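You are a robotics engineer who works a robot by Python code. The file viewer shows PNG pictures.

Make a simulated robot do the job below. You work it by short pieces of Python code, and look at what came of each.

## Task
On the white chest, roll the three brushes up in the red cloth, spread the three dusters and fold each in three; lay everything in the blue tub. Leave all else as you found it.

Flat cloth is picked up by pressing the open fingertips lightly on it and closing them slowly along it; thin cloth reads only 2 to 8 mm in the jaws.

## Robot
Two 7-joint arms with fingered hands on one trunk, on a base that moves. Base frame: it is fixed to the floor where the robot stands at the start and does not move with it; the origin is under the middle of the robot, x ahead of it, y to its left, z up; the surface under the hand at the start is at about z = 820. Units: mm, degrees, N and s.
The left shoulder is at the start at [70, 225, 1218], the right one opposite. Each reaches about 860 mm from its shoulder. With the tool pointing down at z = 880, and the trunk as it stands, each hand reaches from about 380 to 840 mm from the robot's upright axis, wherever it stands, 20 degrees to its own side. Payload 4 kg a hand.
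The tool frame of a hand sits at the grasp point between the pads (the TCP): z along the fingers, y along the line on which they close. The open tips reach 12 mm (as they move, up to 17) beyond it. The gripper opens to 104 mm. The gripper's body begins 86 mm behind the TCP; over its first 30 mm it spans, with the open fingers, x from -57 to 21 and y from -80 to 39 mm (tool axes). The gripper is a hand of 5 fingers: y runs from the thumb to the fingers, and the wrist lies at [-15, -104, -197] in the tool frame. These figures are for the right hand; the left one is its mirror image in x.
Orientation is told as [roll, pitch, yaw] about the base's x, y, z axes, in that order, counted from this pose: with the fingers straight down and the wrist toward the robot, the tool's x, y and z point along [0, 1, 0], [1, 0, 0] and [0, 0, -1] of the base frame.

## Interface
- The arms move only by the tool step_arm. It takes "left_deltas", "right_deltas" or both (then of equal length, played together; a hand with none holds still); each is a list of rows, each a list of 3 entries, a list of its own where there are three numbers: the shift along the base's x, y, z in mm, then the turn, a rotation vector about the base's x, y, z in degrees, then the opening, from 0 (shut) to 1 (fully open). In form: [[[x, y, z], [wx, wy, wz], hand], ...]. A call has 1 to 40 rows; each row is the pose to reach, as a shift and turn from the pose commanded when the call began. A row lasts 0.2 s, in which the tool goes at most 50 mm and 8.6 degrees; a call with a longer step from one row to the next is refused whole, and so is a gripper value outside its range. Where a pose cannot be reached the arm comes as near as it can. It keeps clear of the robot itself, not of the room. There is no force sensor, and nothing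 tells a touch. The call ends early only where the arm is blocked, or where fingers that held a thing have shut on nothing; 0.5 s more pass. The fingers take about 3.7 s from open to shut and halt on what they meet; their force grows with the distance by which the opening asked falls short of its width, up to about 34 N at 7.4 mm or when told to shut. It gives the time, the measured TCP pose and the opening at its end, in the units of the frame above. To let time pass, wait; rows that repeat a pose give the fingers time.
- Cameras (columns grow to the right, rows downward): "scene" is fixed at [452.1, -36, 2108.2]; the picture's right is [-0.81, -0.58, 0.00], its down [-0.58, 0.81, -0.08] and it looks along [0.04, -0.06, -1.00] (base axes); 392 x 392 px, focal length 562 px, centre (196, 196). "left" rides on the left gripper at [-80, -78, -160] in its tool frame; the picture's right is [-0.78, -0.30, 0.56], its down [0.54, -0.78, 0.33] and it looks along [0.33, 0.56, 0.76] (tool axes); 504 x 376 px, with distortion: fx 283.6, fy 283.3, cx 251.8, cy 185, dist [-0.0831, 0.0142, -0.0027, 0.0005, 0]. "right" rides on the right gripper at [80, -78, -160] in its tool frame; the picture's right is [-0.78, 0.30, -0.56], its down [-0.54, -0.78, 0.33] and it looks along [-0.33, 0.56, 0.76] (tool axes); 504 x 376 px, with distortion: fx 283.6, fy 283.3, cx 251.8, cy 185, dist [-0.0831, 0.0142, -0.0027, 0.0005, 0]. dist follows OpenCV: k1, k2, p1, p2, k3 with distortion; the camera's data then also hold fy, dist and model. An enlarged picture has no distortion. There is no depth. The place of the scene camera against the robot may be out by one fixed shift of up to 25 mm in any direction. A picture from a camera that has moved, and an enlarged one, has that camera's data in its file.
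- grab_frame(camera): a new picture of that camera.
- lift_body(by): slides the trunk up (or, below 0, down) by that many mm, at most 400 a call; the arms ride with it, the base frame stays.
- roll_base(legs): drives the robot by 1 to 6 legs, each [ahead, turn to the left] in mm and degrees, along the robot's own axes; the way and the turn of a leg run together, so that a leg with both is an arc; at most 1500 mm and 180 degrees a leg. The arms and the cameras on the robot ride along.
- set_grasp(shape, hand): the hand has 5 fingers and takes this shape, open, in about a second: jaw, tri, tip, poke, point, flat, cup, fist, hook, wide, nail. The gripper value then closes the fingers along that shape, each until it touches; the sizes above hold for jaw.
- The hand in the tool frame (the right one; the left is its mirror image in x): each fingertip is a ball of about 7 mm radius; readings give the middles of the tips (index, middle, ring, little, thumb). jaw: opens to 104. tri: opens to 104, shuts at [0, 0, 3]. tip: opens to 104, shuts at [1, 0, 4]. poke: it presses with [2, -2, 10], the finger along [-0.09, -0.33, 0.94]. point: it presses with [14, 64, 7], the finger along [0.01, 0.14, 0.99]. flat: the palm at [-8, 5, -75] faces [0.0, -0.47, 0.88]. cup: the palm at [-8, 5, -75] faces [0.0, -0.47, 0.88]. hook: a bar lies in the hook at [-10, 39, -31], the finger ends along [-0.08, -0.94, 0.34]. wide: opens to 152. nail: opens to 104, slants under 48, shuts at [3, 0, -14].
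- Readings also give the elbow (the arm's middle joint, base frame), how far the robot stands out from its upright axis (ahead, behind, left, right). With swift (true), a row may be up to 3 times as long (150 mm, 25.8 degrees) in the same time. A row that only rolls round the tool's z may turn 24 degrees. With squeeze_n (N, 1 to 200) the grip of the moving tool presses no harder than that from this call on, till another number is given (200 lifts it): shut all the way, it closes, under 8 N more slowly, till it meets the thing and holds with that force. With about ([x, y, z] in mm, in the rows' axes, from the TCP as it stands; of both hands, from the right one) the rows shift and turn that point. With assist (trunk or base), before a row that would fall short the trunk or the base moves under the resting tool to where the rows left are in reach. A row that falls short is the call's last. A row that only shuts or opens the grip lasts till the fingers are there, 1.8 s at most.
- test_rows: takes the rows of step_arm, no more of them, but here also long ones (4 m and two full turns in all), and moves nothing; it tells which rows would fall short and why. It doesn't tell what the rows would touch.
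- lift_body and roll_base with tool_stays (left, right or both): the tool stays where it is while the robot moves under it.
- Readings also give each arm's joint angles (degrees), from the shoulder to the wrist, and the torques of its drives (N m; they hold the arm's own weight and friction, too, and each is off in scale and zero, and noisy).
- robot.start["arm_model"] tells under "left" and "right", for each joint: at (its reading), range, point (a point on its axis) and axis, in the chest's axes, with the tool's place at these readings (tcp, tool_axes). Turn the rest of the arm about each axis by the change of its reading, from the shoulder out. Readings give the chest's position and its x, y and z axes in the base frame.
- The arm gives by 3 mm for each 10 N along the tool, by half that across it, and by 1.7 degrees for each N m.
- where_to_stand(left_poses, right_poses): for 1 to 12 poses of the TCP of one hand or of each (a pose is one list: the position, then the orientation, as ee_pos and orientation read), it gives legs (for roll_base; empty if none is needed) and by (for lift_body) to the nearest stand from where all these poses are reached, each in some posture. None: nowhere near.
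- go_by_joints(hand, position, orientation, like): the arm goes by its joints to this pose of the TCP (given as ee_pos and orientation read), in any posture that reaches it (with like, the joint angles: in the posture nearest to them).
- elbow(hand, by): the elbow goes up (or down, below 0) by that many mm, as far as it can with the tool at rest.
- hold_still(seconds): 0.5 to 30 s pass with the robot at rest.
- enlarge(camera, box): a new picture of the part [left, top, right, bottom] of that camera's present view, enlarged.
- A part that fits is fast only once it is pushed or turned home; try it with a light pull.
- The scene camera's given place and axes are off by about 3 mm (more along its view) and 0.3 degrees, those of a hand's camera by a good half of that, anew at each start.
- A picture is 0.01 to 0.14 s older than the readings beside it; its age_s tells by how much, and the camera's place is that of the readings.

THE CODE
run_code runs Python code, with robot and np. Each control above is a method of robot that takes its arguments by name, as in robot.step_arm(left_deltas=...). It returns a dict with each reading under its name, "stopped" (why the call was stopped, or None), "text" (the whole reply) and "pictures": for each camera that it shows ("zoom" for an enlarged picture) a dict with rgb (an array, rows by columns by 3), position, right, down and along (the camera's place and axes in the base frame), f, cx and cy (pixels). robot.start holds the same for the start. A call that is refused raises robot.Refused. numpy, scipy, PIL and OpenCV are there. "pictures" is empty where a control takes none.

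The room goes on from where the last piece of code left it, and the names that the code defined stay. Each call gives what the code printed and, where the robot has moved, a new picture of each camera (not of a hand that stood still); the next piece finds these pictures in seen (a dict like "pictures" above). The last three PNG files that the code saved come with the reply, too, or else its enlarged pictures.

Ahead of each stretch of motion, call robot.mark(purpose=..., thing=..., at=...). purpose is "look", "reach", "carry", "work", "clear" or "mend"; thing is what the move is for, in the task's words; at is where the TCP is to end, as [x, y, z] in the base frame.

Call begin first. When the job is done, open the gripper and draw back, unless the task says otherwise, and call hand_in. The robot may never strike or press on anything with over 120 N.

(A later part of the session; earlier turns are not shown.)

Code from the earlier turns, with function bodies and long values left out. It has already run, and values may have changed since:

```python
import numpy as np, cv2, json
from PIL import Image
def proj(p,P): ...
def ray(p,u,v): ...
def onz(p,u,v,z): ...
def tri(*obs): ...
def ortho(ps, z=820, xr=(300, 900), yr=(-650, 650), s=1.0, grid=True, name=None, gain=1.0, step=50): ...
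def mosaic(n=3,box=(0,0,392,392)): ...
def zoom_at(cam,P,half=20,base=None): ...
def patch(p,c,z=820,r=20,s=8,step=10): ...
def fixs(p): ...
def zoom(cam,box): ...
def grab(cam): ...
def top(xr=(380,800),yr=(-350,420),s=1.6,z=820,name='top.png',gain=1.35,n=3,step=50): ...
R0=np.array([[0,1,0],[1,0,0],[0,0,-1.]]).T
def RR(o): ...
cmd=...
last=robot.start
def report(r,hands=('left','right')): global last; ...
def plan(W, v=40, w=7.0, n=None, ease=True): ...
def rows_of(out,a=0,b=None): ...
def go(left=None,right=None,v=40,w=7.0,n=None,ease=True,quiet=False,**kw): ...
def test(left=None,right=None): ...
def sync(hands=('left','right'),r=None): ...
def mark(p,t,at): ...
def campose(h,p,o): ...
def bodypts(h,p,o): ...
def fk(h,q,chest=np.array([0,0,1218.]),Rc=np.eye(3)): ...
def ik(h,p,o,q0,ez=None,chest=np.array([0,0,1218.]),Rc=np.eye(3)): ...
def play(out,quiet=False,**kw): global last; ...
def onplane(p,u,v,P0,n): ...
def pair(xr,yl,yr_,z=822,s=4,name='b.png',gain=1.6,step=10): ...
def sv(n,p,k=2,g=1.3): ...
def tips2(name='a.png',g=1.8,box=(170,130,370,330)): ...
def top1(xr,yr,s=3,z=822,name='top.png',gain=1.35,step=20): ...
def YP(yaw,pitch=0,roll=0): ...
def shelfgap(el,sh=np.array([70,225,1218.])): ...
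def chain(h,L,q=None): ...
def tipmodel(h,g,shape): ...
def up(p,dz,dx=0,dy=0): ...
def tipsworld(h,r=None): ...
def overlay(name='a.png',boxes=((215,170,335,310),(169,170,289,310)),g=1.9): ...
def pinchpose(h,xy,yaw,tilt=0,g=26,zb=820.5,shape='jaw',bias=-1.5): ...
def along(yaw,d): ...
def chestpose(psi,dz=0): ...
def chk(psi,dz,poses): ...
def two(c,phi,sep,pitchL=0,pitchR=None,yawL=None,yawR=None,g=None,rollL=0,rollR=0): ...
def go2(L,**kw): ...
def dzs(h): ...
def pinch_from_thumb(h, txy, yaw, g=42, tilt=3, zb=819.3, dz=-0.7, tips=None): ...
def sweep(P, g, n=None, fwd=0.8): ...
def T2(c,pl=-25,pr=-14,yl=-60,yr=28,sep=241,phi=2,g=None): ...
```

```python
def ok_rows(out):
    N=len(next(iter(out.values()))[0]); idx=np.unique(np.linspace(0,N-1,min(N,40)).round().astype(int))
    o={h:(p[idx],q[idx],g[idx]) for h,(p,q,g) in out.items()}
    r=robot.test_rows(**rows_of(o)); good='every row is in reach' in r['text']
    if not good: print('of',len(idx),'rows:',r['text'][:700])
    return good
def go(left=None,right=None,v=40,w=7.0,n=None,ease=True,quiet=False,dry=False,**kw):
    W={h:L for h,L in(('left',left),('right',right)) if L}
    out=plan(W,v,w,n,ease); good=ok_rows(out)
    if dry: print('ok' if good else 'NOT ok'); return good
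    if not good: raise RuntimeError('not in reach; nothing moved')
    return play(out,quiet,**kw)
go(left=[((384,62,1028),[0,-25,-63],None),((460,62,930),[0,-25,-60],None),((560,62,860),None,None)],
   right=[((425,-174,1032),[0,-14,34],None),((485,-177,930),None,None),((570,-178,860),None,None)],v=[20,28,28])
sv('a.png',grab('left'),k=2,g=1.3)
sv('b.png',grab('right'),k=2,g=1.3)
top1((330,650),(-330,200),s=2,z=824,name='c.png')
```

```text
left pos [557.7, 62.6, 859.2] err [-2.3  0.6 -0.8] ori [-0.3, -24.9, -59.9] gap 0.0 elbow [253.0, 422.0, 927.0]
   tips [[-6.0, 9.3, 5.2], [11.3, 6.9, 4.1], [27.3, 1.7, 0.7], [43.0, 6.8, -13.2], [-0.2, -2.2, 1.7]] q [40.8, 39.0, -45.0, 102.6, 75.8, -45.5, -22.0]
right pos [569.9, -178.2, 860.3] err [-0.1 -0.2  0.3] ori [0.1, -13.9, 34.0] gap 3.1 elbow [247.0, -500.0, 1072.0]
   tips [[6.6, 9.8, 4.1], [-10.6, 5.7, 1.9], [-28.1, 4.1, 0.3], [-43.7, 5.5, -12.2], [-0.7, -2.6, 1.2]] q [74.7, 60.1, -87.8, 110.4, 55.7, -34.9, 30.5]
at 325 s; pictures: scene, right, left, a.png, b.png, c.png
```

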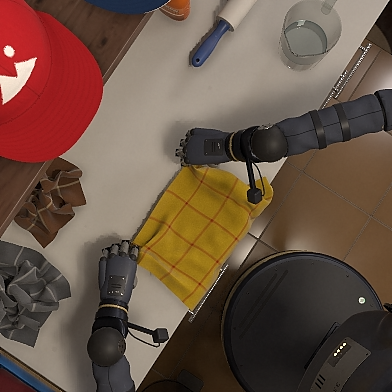

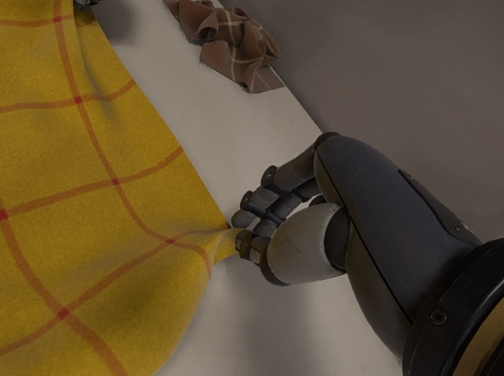

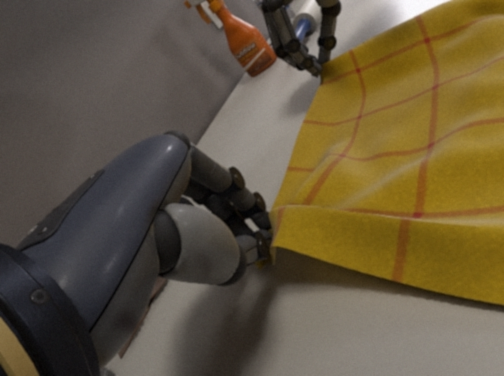

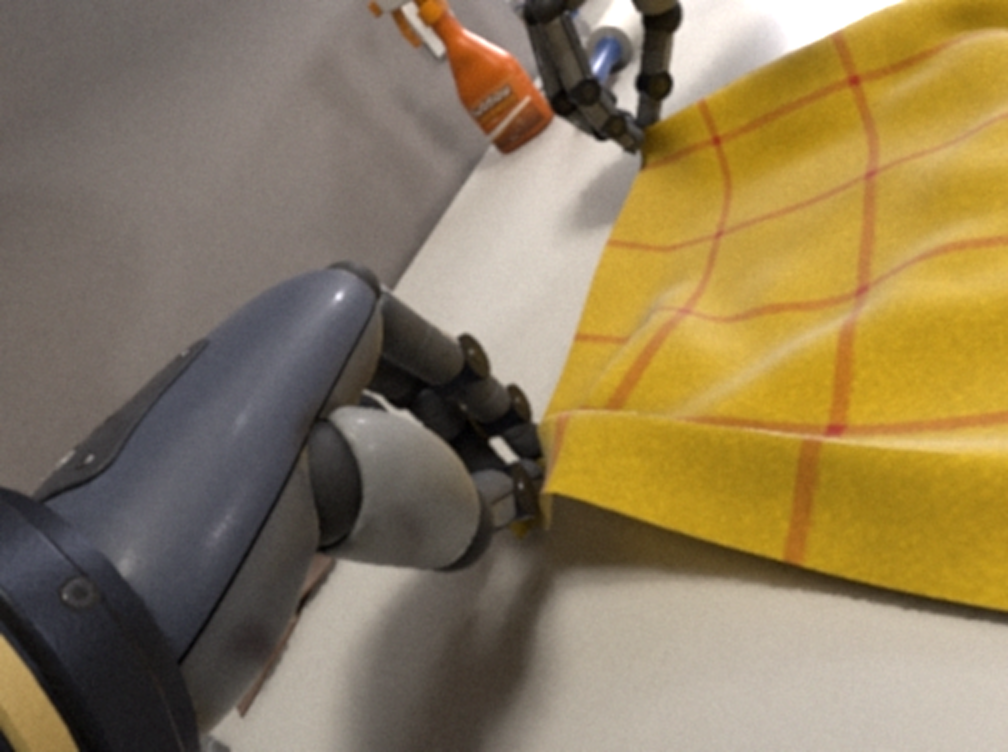

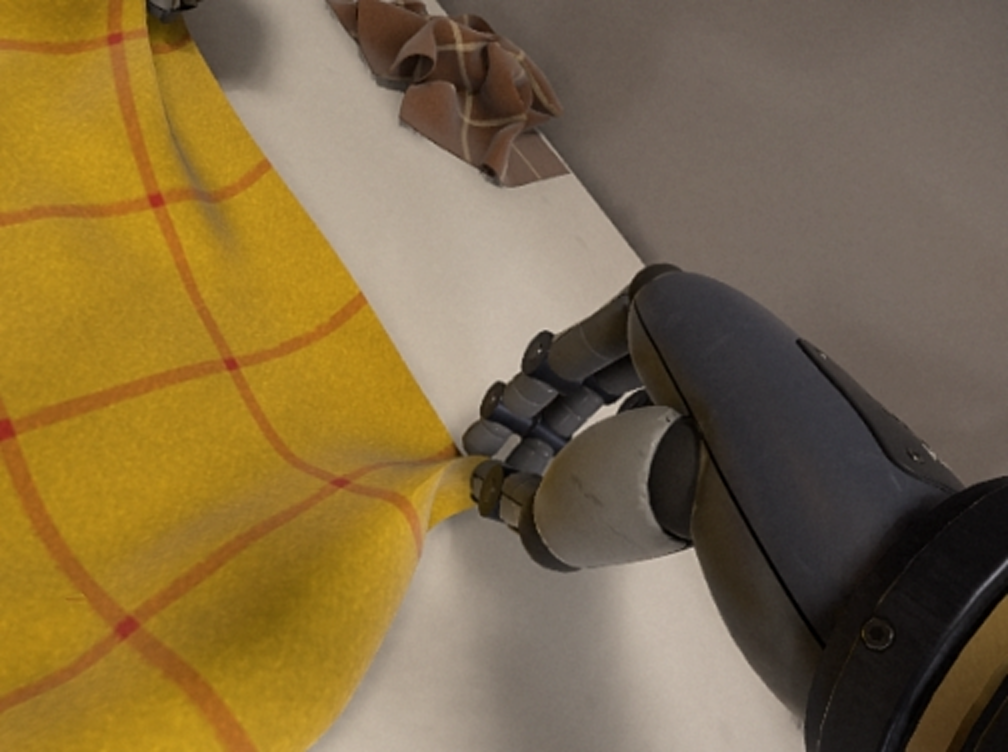

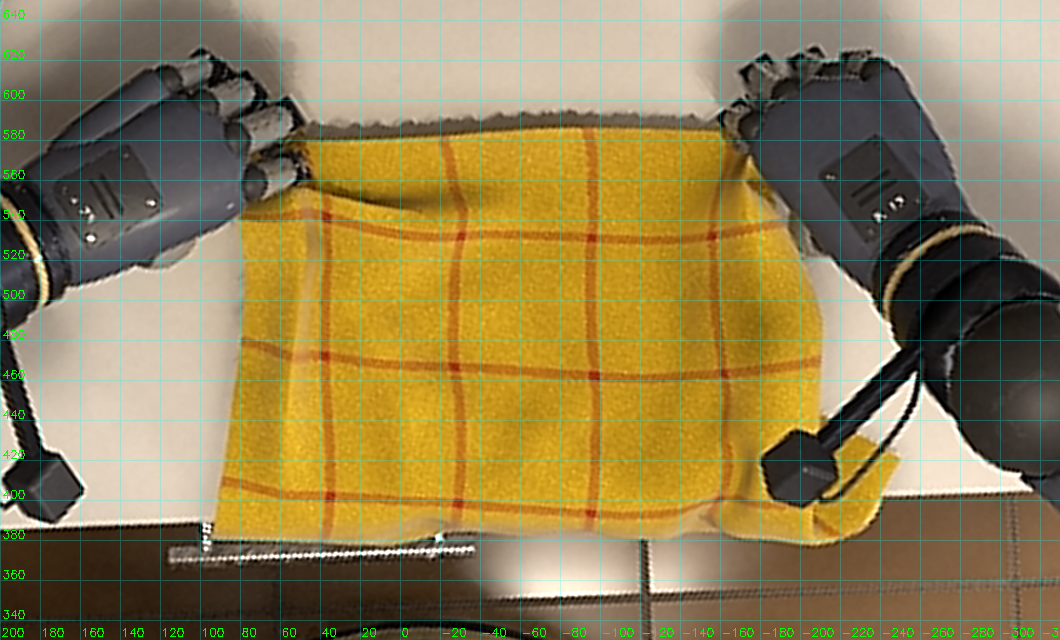

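```python
r=robot.grab_frame(camera='left'); print({k:v for k,v in r.items() if k not in('pictures','text')}.keys())
print(r['text'][:1500])
print(last['left_joint torques'] if 'left_joint torques' in last else [k for k in last])
top1((340,460),(-60,140),s=5,z=822,name='c.png',step=10)
```

```text
dict_keys(['stopped', 'taken'])
taken
[14.21, 3.38, 6.65, 4.05, 0.16, 1.11, 0.03]
at 325 s; pictures: c.png
```

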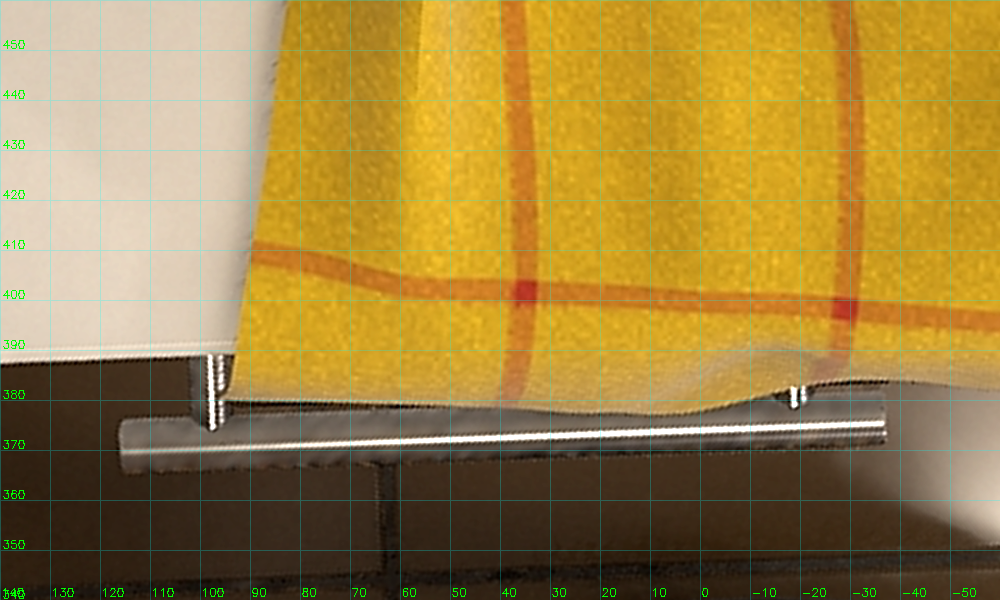

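```python
mark('reach','near left corner of the yellow duster',(345,40,865))
W=dict(right=[((572,-178,852),None,24),((560,-185,885),[0,-20,36],44),((420,-90,900),[0,-45,42],None),((345,35,868),[0,-62,40],None)])
go(**W,v=[10,20,40,35])
report(last,['left'])
sv('b.png',grab('right'),k=2,g=1.5)
top1((330,650),(-330,200),s=2,z=824,name='c.png')
```

```text
right pos [344.2, 35.1, 867.8] err [-0.8  0.1 -0.2] ori [-0.1, -61.7, 40.2] gap 43.0 elbow [43.0, -396.0, 838.0]
   tips [[6.4, 29.2, 4.1], [-11.1, 29.0, 3.5], [-28.4, 28.9, -0.7], [-42.8, 31.9, -13.0], [-0.1, -29.3, 2.6]] q [-8.0, 34.0, -55.9, 132.8, -78.7, -23.4, 86.3]
left pos [557.7, 62.7, 859.2] err [-2.3  0.7 -0.8] ori [-0.3, -24.8, -59.8] gap 0.0 elbow [253.0, 423.0, 928.0]
   tips [[-6.0, 9.3, 5.2], [11.3, 6.9, 4.1], [27.3, 1.7, 0.7], [43.0, 6.8, -13.2], [-0.2, -2.2, 1.7]] q [40.7, 39.0, -45.0, 102.7, 75.7, -45.4, -21.9]
at 329 s; pictures: scene, right, b.png, c.png
```

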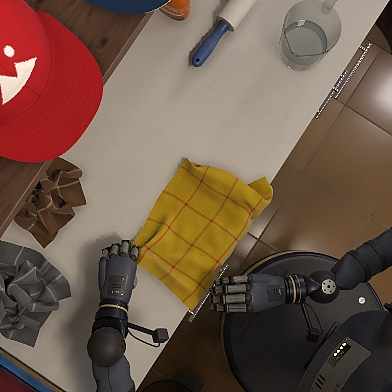

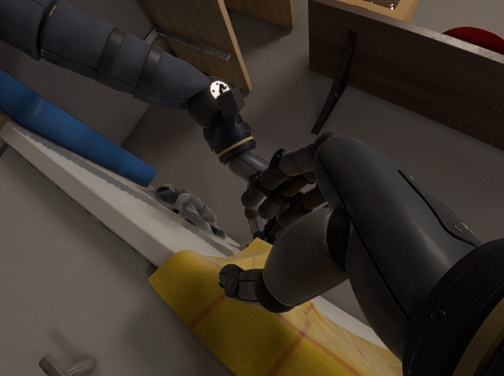

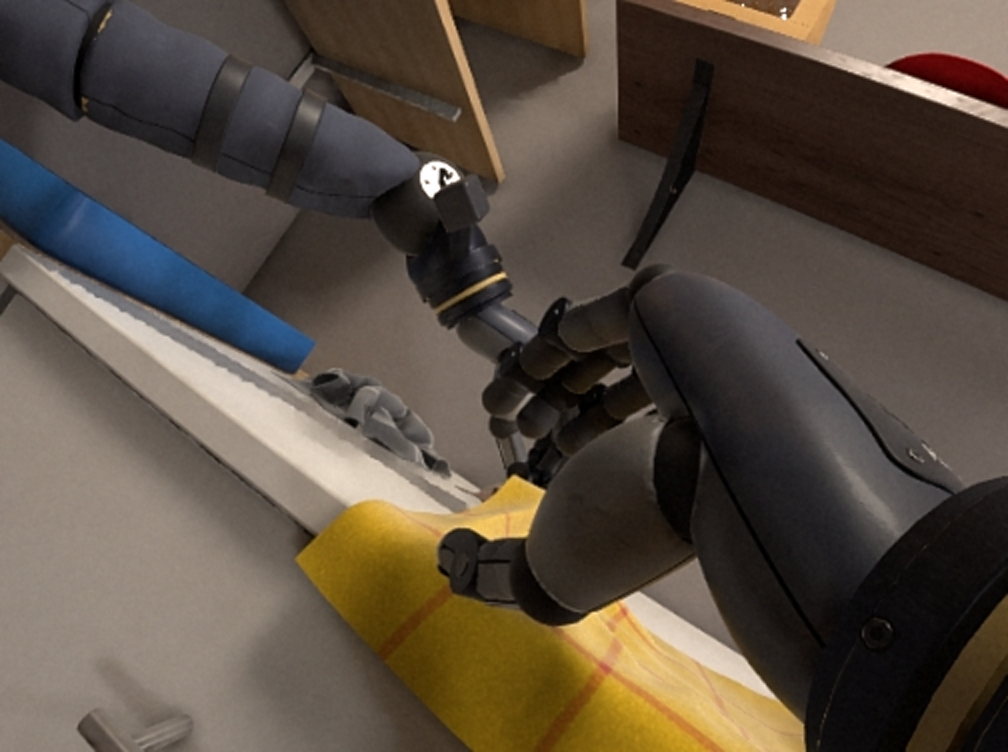

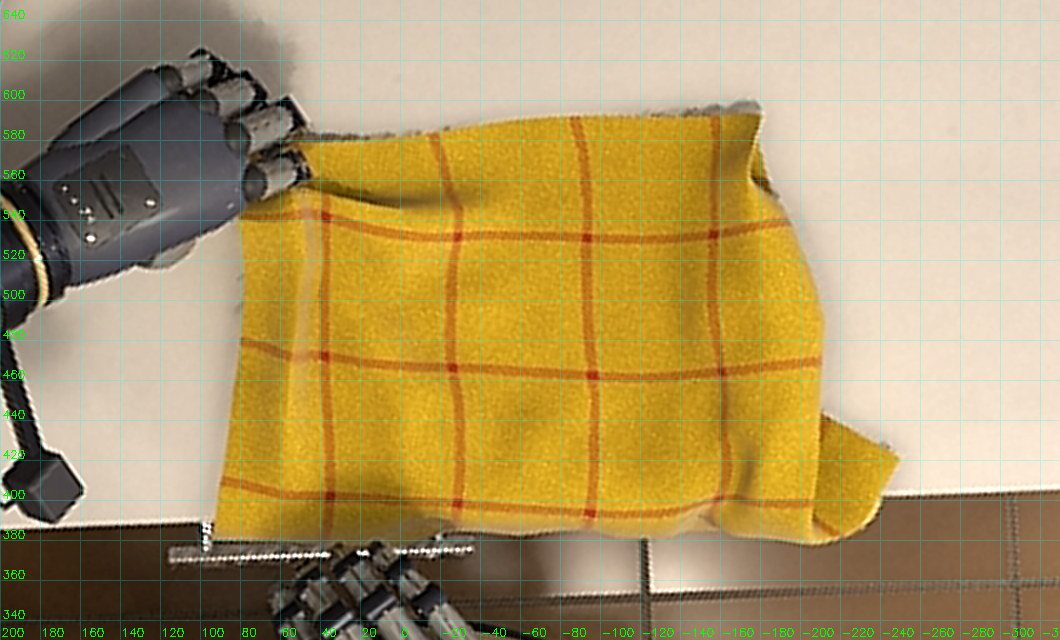

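```python
mark('work','spread the yellow duster',(565,62,862))
pa=zoom('right',(100,200,330,376))
go(left=[((565,62,862),None,None)],n=2)
pb=zoom('right',(100,200,330,376))
Image.fromarray(np.clip(np.vstack([pa['rgb'],pb['rgb']])*1.7,0,255).astype(np.uint8)).resize((756,1128)).save('b.png')
sv('a.png',grab('left'),k=2,g=1.3)
```

```text
left pos [563.3, 63.4, 861.0] err [-1.7  1.4 -1. ] ori [-0.3, -24.9, -59.8] gap 0.0 elbow [256.0, 420.0, 929.0]
   tips [[-6.0, 9.3, 5.2], [11.3, 6.9, 4.1], [27.3, 1.7, 0.7], [43.0, 6.8, -13.2], [-0.2, -2.2, 1.7]] q [41.5, 38.6, -44.9, 101.5, 76.5, -45.8, -22.7]
at 330 s; pictures: scene, left, b.png, a.png
```

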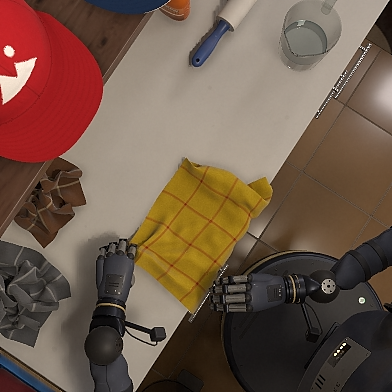

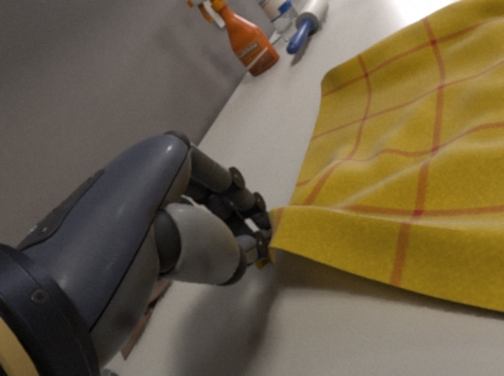

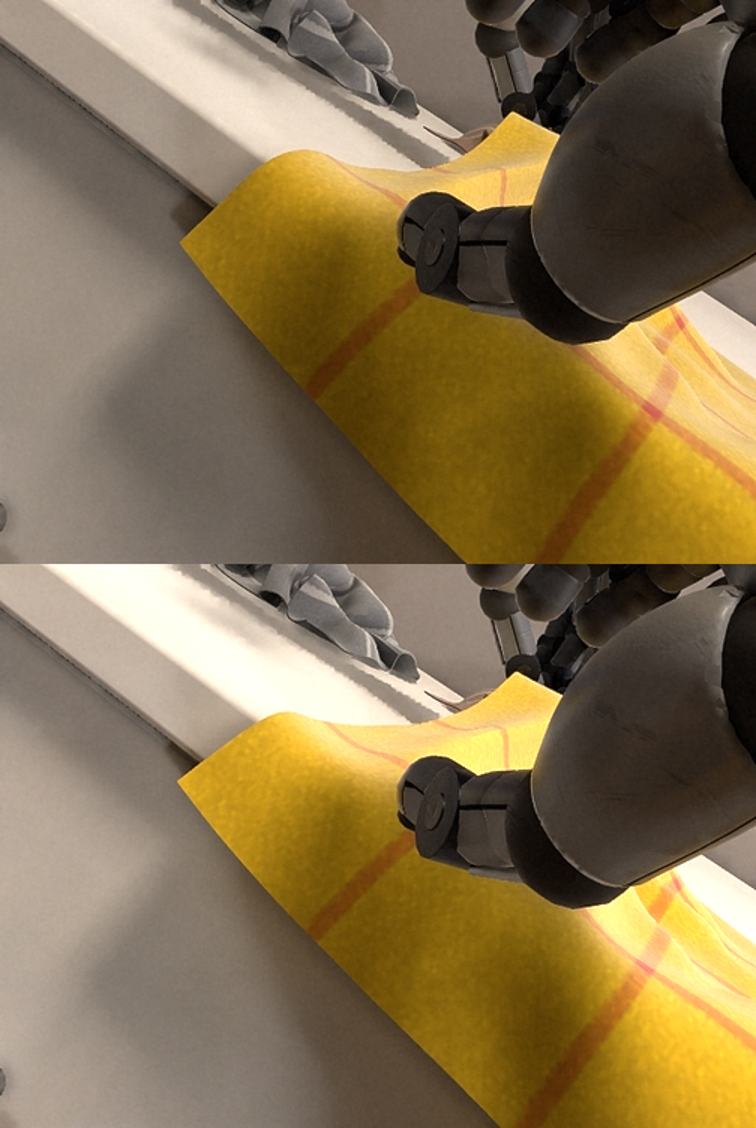

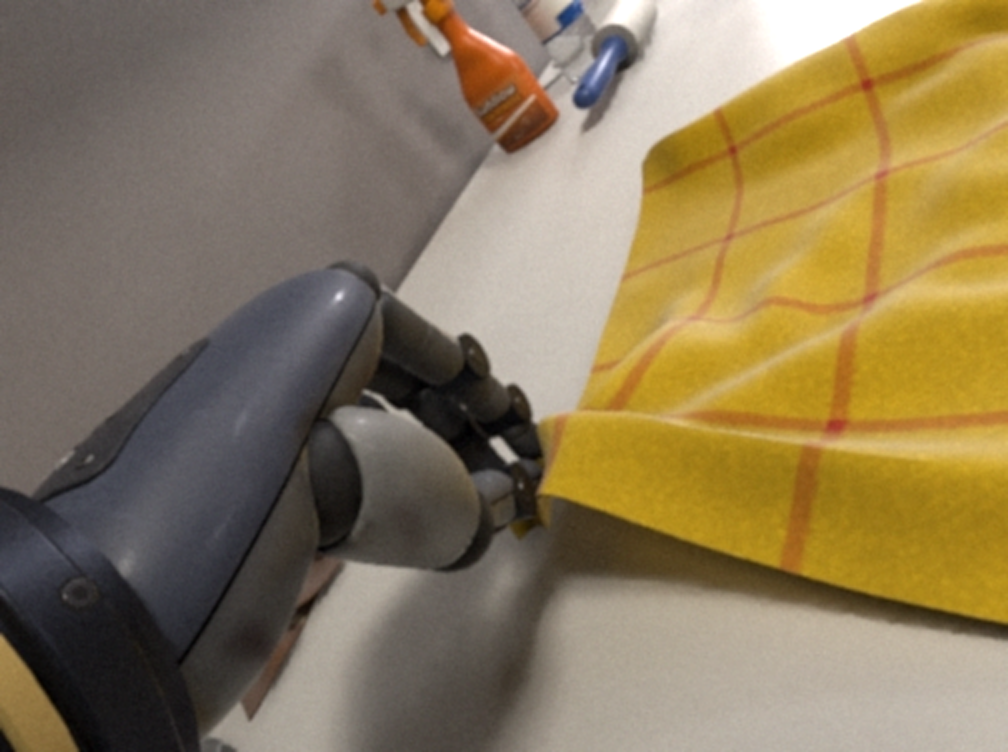

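```python
ps=top1((350,430),(-40,120),s=6,z=822,name='c.png',step=10)
print(ps['rgb'].shape, pb['rgb'].shape)
# corner in right zoom: (178,781-564)/1.5 ; stripe end (315,937-564)/1.5
for nm,(u,v) in dict(corner=(178/1.5,(781-564)/1.5),s0=(315/1.5,(937-564)/1.5),edge_top=(250/1.5,(722-564)/1.5)).items():
    d=ray(pb,u,v); print(nm,[ (pb['position']+d*t).round().tolist() for t in (170,185,200,215,230,245)])
```

```text
(392, 392, 3) (376, 504, 3)
corner [[299.0, 60.0, 827.0], [312.0, 67.0, 822.0], [324.0, 74.0, 818.0], [337.0, 81.0, 813.0], [350.0, 88.0, 809.0], [362.0, 95.0, 804.0]]
s0 [[310.0, 26.0, 817.0], [324.0, 30.0, 812.0], [337.0, 34.0, 807.0], [351.0, 38.0, 801.0], [364.0, 42.0, 796.0], [377.0, 46.0, 791.0]]
edge_top [[305.0, 58.0, 841.0], [318.0, 64.0, 838.0], [331.0, 71.0, 835.0], [344.0, 78.0, 831.0], [357.0, 84.0, 828.0], [370.0, 91.0, 825.0]]
at 330 s; pictures: c.png
```

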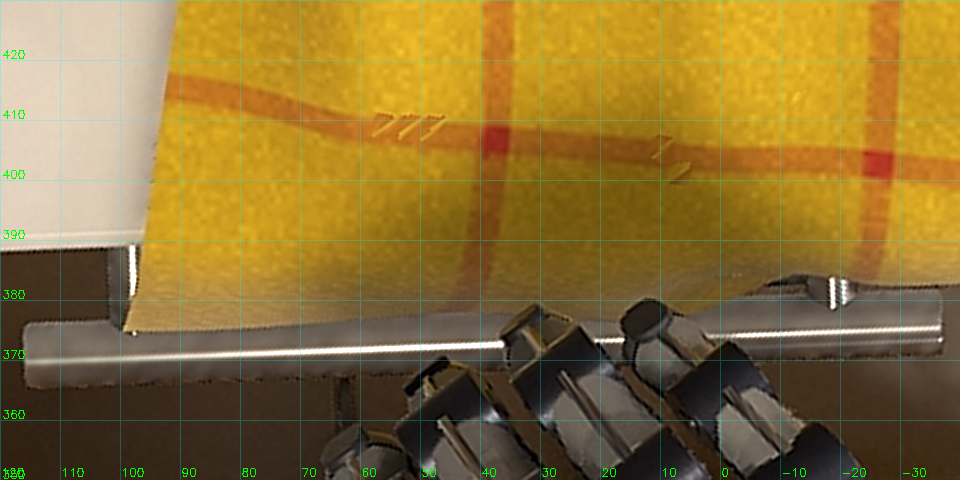

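```python
g=grab('right'); u,v=proj(ps,[371,116,822])
print('handle end',tri((g,92/2,720/2),(ps,u,v)))
def tcp_for(h,pt,o,idx=4,tips=None):
    R=RR(o).as_matrix()@R0; t=np.array((tips or last[h+'_fingertips'])[idx]); return np.array(pt,float)-R@t
o=[0,-66,32]
p1=tcp_for('right',(358,76,786),o); p2=tcp_for('right',(380,82,786),o); print(p1,p2,bodypts('right',p2,o))
go(right=[(p1,o,None),(p2,o,None)],left=[((567,62,861),None,None),((569,62,861),None,None)],v=[22,12],dry=True)
```

```text
handle end (array([361.69141547, 131.35731429, 691.94507347]), [0.9, 0.9])
[366.03922332  81.14138211 813.82439718] [388.03922332  87.14138211 813.82439718] {'wrist': array([207., -43., 799.]), 'cam': array([195.,  61., 808.]), 'z': array([ 0.77,  0.48, -0.41])}
ok
at 330 s; pictures: scene
```

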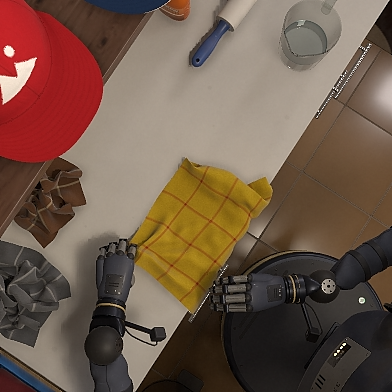

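```python
mark('reach','near left corner of the yellow duster',p2)
go(right=[(p1,o,None),(p2,o,None)],left=[((567,62,861),None,None),((569,62,861),None,None)],v=[22,12])
sv('b.png',zoom('right',(120,170,330,350)),k=2,g=1.8)
top1((350,430),(0,140),s=6,z=822,name='c.png',step=10)
print(tipsworld('right').round())
```

```text
left pos [567.4, 62.7, 860.5] err [-1.6  0.7 -0.5] ori [-0.3, -24.8, -59.9] gap 0.0 elbow [258.0, 418.0, 929.0]
   tips [[-6.0, 9.3, 5.2], [11.3, 6.9, 4.1], [27.3, 1.7, 0.7], [43.0, 6.8, -13.2], [-0.2, -2.2, 1.7]] q [41.8, 38.0, -45.0, 100.5, 76.8, -45.9, -23.4]
right pos [388.2, 87.1, 814.0] err [ 0.2 -0.   0.2] ori [0.8, -65.9, 31.5] gap 43.0 elbow [62.0, -319.0, 803.0]
   tips [[6.4, 29.2, 4.1], [-11.1, 29.0, 3.5], [-28.4, 28.9, -0.7], [-42.8, 31.9, -13.0], [-0.1, -29.3, 2.6]] q [-3.5, 19.5, -60.2, 111.8, -103.4, -31.5, 105.9]
[[398. 101. 839.]
 [407.  86. 839.]
 [413.  69. 841.]
 [412.  51. 848.]
 [380.  82. 786.]]
at 332 s; pictures: scene, right, left, b.png, c.png
```

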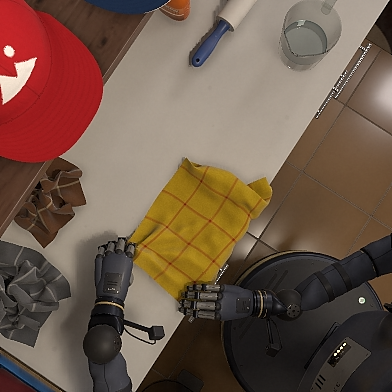

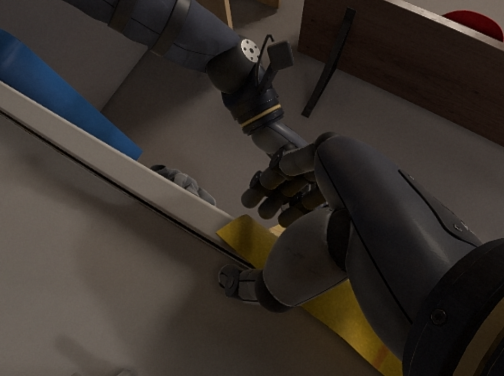

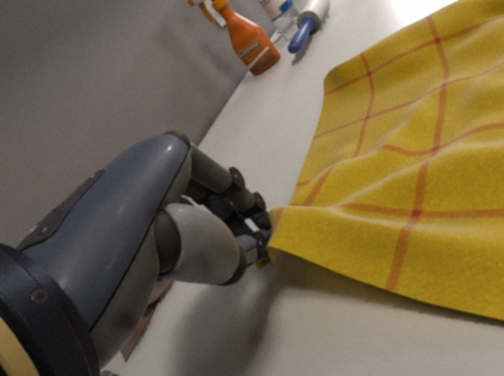

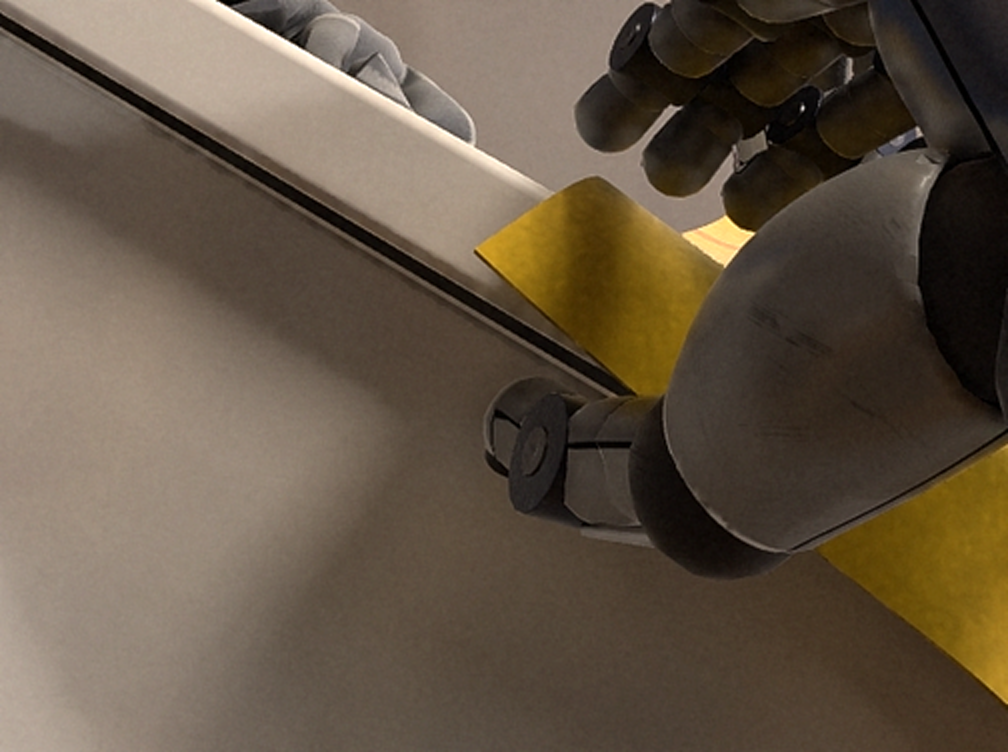

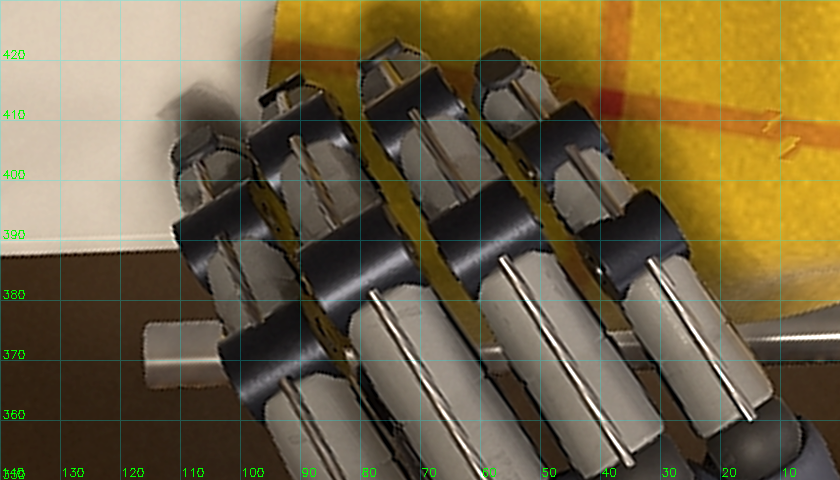

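```python
def tcp_thumb(pt,o,g): return np.array(pt,float)-RR(o).as_matrix()@R0@np.array([0,-g/2-7.8,2.6])
W=[(tcp_thumb((381,83,803),o,34),None,34),(tcp_thumb((381.5,84,817),o,18),None,18),(tcp_thumb((383,85,825),o,4),None,0)]
mark('reach','near left corner of the yellow duster',W[-1][0])
go(right=W,v=8,ease=False,squeeze_n=14)
sv('b.png',zoom('right',(150,170,330,330)),k=2,g=1.8)
top1((350,430),(0,140),s=6,z=830,name='c.png',step=10)
print(tipsworld('right').round())
```

```text
right pos [385.3, 86.1, 829.7] err [ 0.9  0.2 -5.3] ori [1.1, -65.5, 31.2] gap 1.6 elbow [52.0, -316.0, 802.0]
   tips [[5.0, -1.7, -0.2], [-11.2, 2.8, 2.4], [-27.1, 3.1, -0.2], [-41.8, 5.7, -13.4], [1.1, -23.7, 6.2]] q [-5.3, 19.0, -58.5, 115.4, -99.4, -29.2, 100.2]
[[382.  90. 828.]
 [394.  78. 831.]
 [401.  64. 832.]
 [399.  45. 840.]
 [381.  85. 806.]]
at 338 s; pictures: scene, right, b.png, c.png
```

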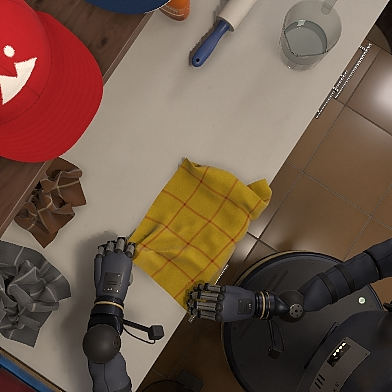

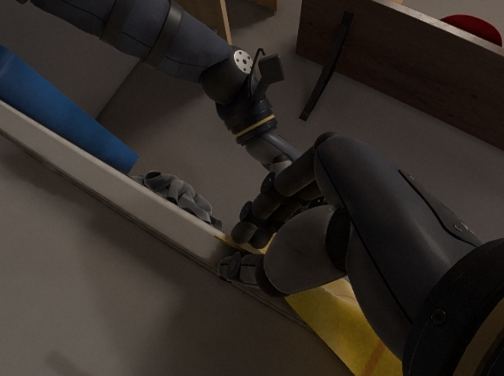

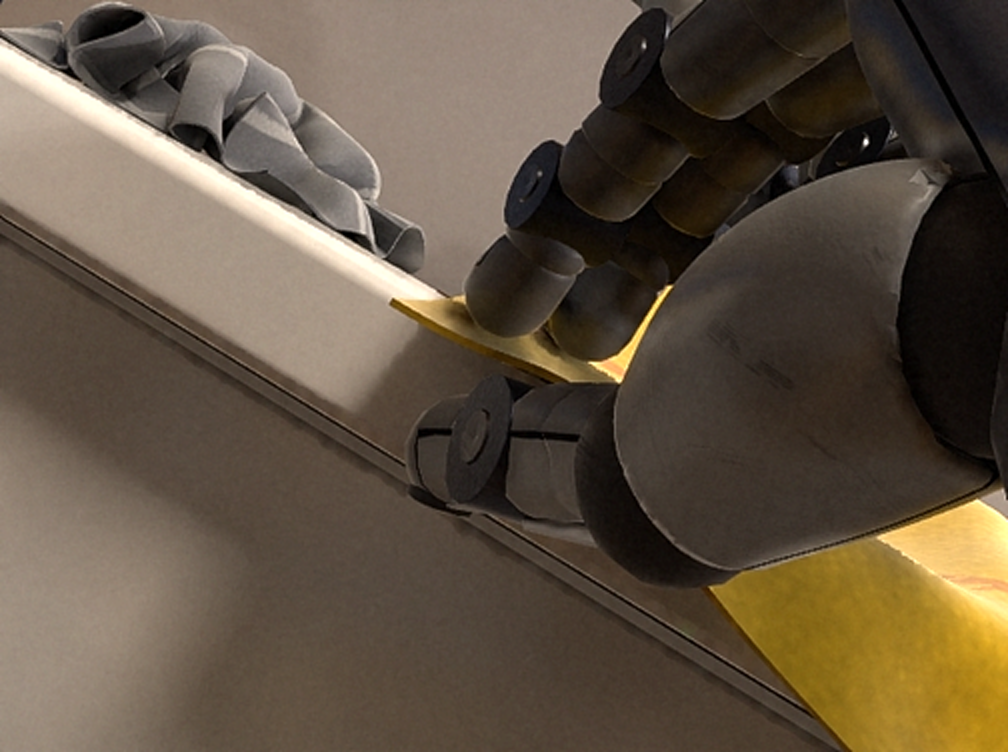

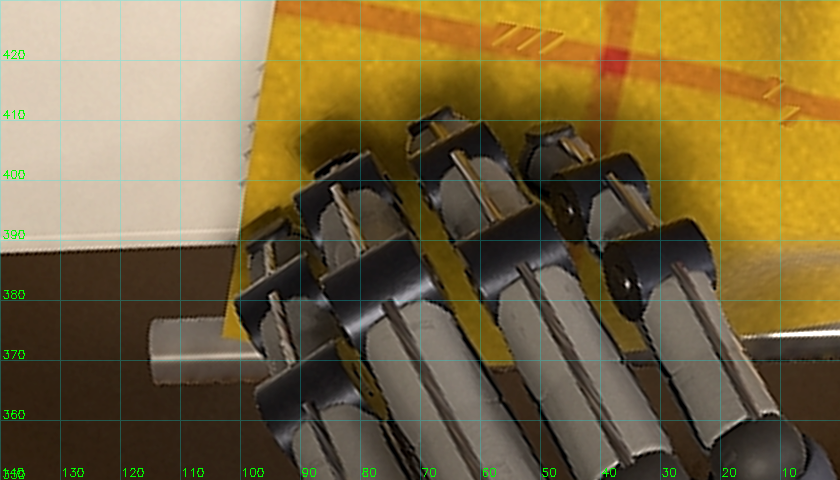

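```python
mark('mend','near left corner of the yellow duster',(379,85,829))
go(right=[((379.5,85,828.5),None,0)],n=3,ease=False)
sv('b.png',zoom('right',(150,170,330,330)),k=2,g=1.8)
print(tipsworld('right').round())
```

```text
right pos [383.2, 85.3, 826.5] err [ 3.7  0.3 -2. ] ori [1.1, -66.1, 31.1] gap 0.0 elbow [54.0, -319.0, 803.0]
   tips [[5.2, 1.2, 1.8], [-11.2, 2.8, 2.4], [-28.0, 1.3, 1.8], [-41.8, 4.1, -13.2], [0.2, -20.5, 6.3]] q [-4.9, 19.6, -59.6, 114.7, -101.8, -30.7, 102.8]
[[382.  91. 827.]
 [392.  78. 828.]
 [400.  63. 827.]
 [397.  44. 835.]
 [381.  84. 805.]]
at 339 s; pictures: scene, right, b.png
```

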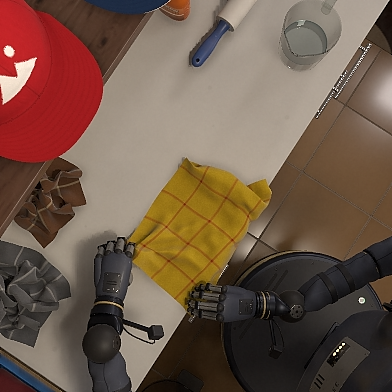

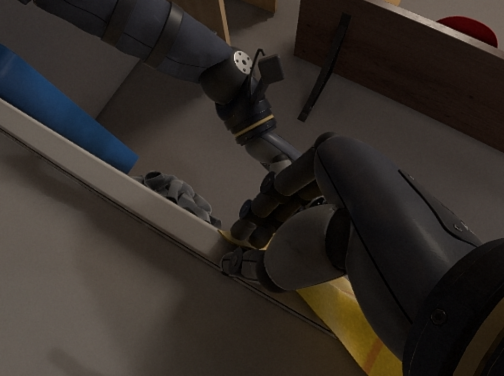

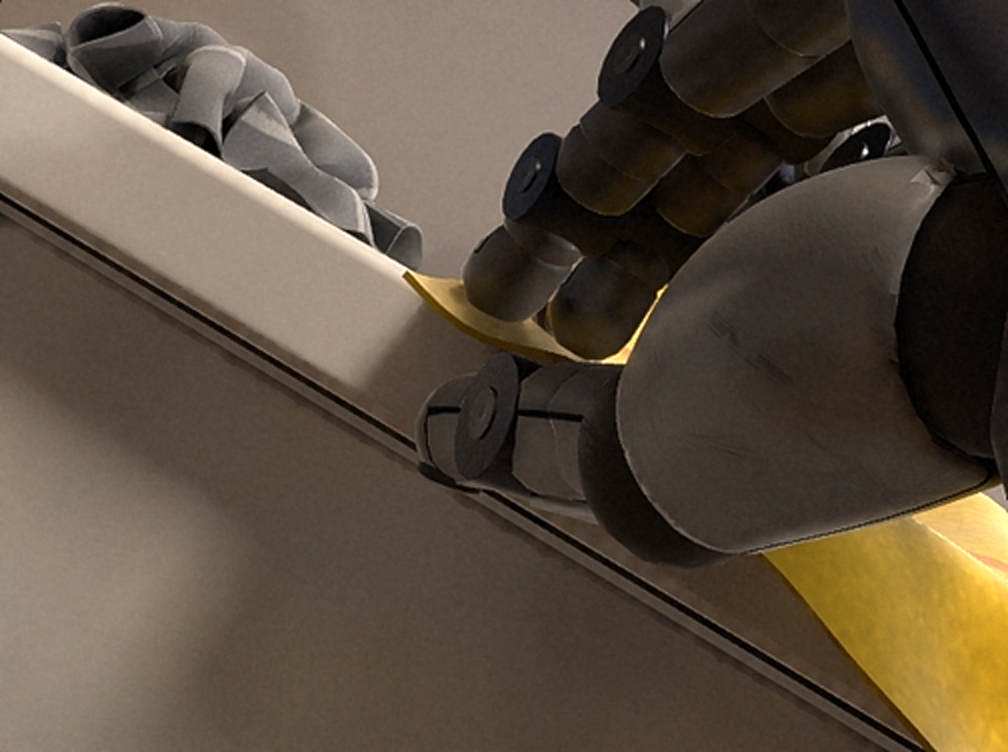

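```python
go(right=[((383,85,825),None,30),((377,84,825),None,30)],n=7,ease=False)
sv('b.png',zoom('right',(150,170,330,330)),k=2,g=1.8)
top1((350,430),(0,140),s=6,z=825,name='c.png',step=10)
print(tipsworld('right').round())
```

```text
right pos [377.2, 84.0, 825.8] err [0.2 0.  0.8] ori [0.8, -66.0, 31.4] gap 29.5 elbow [51.0, -322.0, 804.0]
   tips [[5.6, 21.5, 3.6], [-11.0, 21.8, 3.7], [-27.5, 21.5, 0.3], [-41.9, 25.4, -11.6], [-1.1, -19.2, 2.1]] q [-5.4, 20.1, -59.9, 115.1, -102.0, -31.0, 102.7]
[[384.  95. 844.]
 [393.  81. 844.]
 [400.  65. 845.]
 [399.  48. 853.]
 [373.  80. 807.]]
at 341 s; pictures: scene, right, b.png, c.png
```

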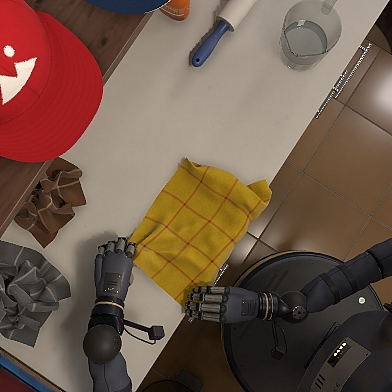

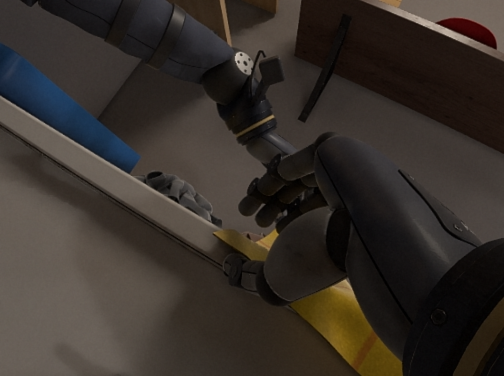

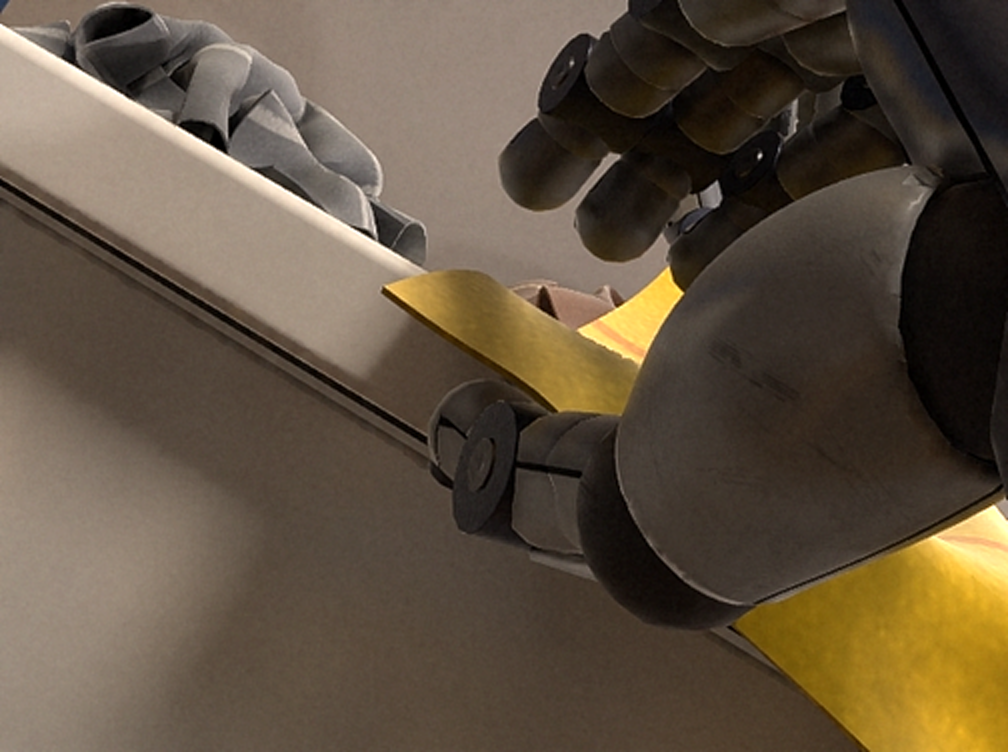

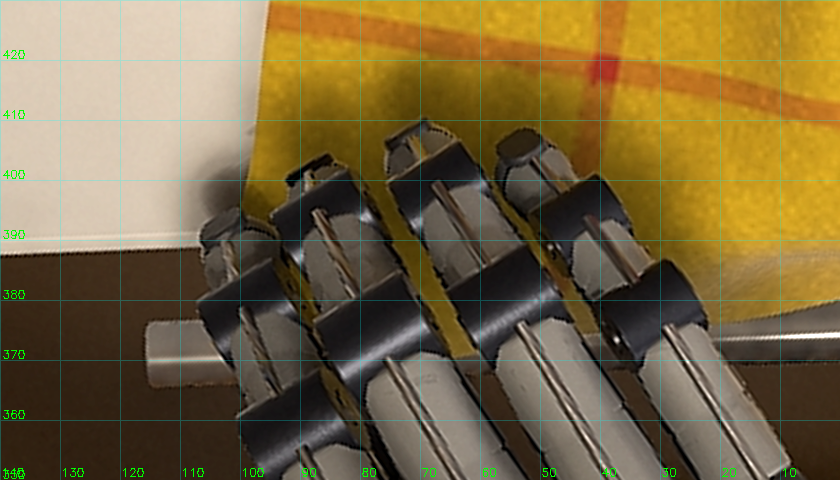

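```python
def tcp_thumb(pt,o,g,h='right'): return np.array(pt,float)-RR(o).as_matrix()@R0@np.array([0,-g/2-7.0,2.4])
tt=tipsworld('right')[4]; d=np.array(last['right_ee_pos'])-tt
W=[(d+(377.5,82,812),None,30),(d+(378.5,83,822),None,30),(d+(383,83,830),None,30),(d+(389,83,832),None,30)]
mark('reach','near left corner of the yellow duster',W[-1][0])
go(right=W,v=8,quiet=True)
sv('a.png',zoom('right',(150,170,330,330)),k=2,g=1.8)
print(last['right_ee_pos'],cmd['right']['p'],tipsworld('right').round())
```

```text
[387.4, 87.2, 850.1] [393.45858612  86.97578975 850.4003833 ] [[395.  98. 868.]
 [404.  84. 868.]
 [410.  69. 869.]
 [410.  52. 878.]
 [378.  84. 822.]]
at 343 s; pictures: scene, right, a.png
```

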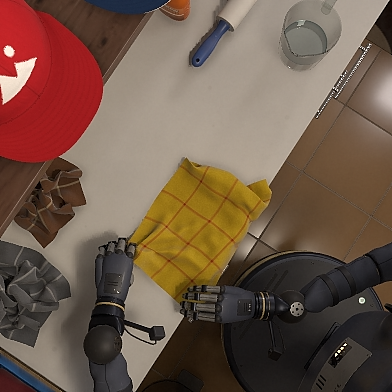

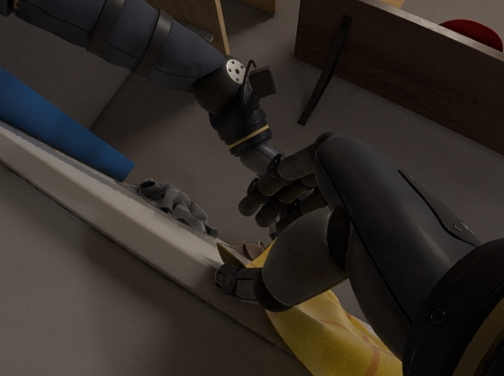

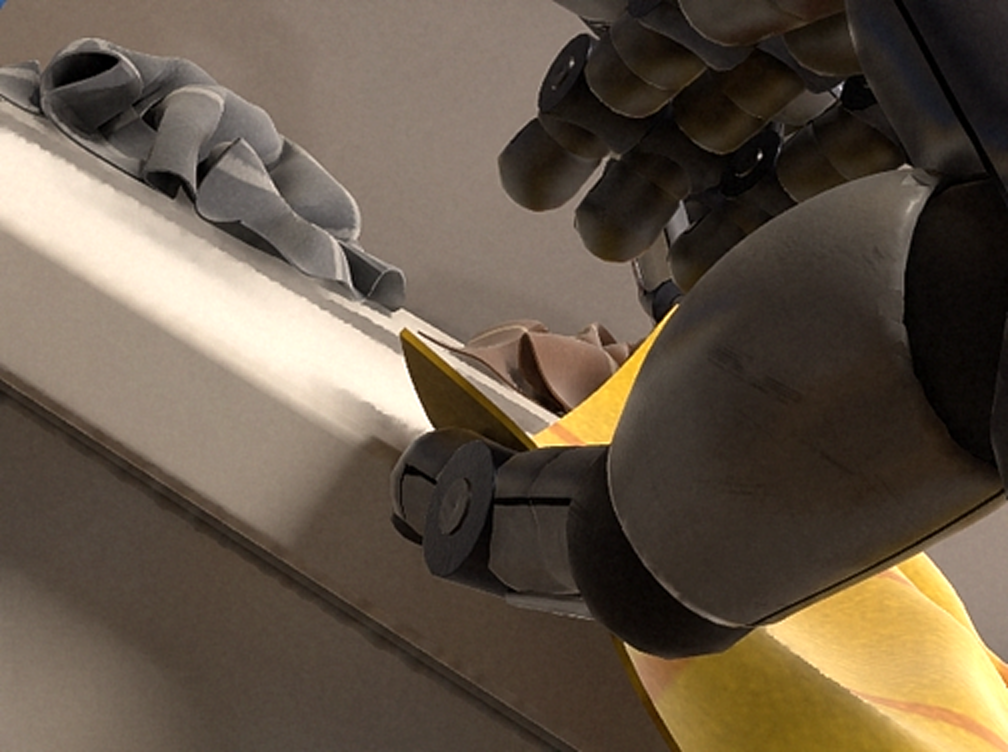

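```python
mark('mend','near left corner of the yellow duster',(385,90,838))
o2=[0,-42,31]
go(right=[((382,87,846),None,None),(tcp_thumb((374,82,821),o2,29),o2,None)],left=[((563,62,860),None,None),((555,62,858),None,None)],v=8,w=5)
sv('a.png',zoom('right',(150,170,330,330)),k=2,g=1.8)
top1((350,430),(0,140),s=6,z=825,name='c.png',step=10)
print(tipsworld('right').round())
```

```text
left pos [553.4, 62.8, 857.4] err [-1.6  0.8 -0.6] ori [-0.3, -24.8, -59.8] gap 0.0 elbow [250.0, 424.0, 926.0]
   tips [[-6.0, 9.3, 5.2], [11.3, 6.9, 4.1], [27.3, 1.7, 0.7], [43.0, 6.8, -13.2], [-0.2, -2.2, 1.7]] q [40.2, 39.4, -44.9, 103.6, 75.2, -45.2, -21.4]
right pos [385.8, 89.6, 837.7] err [-0.5  0.2  0.5] ori [0.3, -41.9, 30.9] gap 29.9 elbow [95.0, -293.0, 796.0]
   tips [[5.6, 21.5, 3.6], [-11.0, 21.8, 3.7], [-27.5, 21.5, 0.3], [-41.9, 25.4, -11.6], [-0.3, -21.5, 2.8]] q [2.5, 14.9, -60.6, 128.3, -36.3, -50.4, 42.1]
[[399. 104. 849.]
 [408.  90. 849.]
 [414.  74. 852.]
 [417.  59. 863.]
 [374.  82. 821.]]
at 345 s; pictures: scene, right, left, a.png, c.png
```

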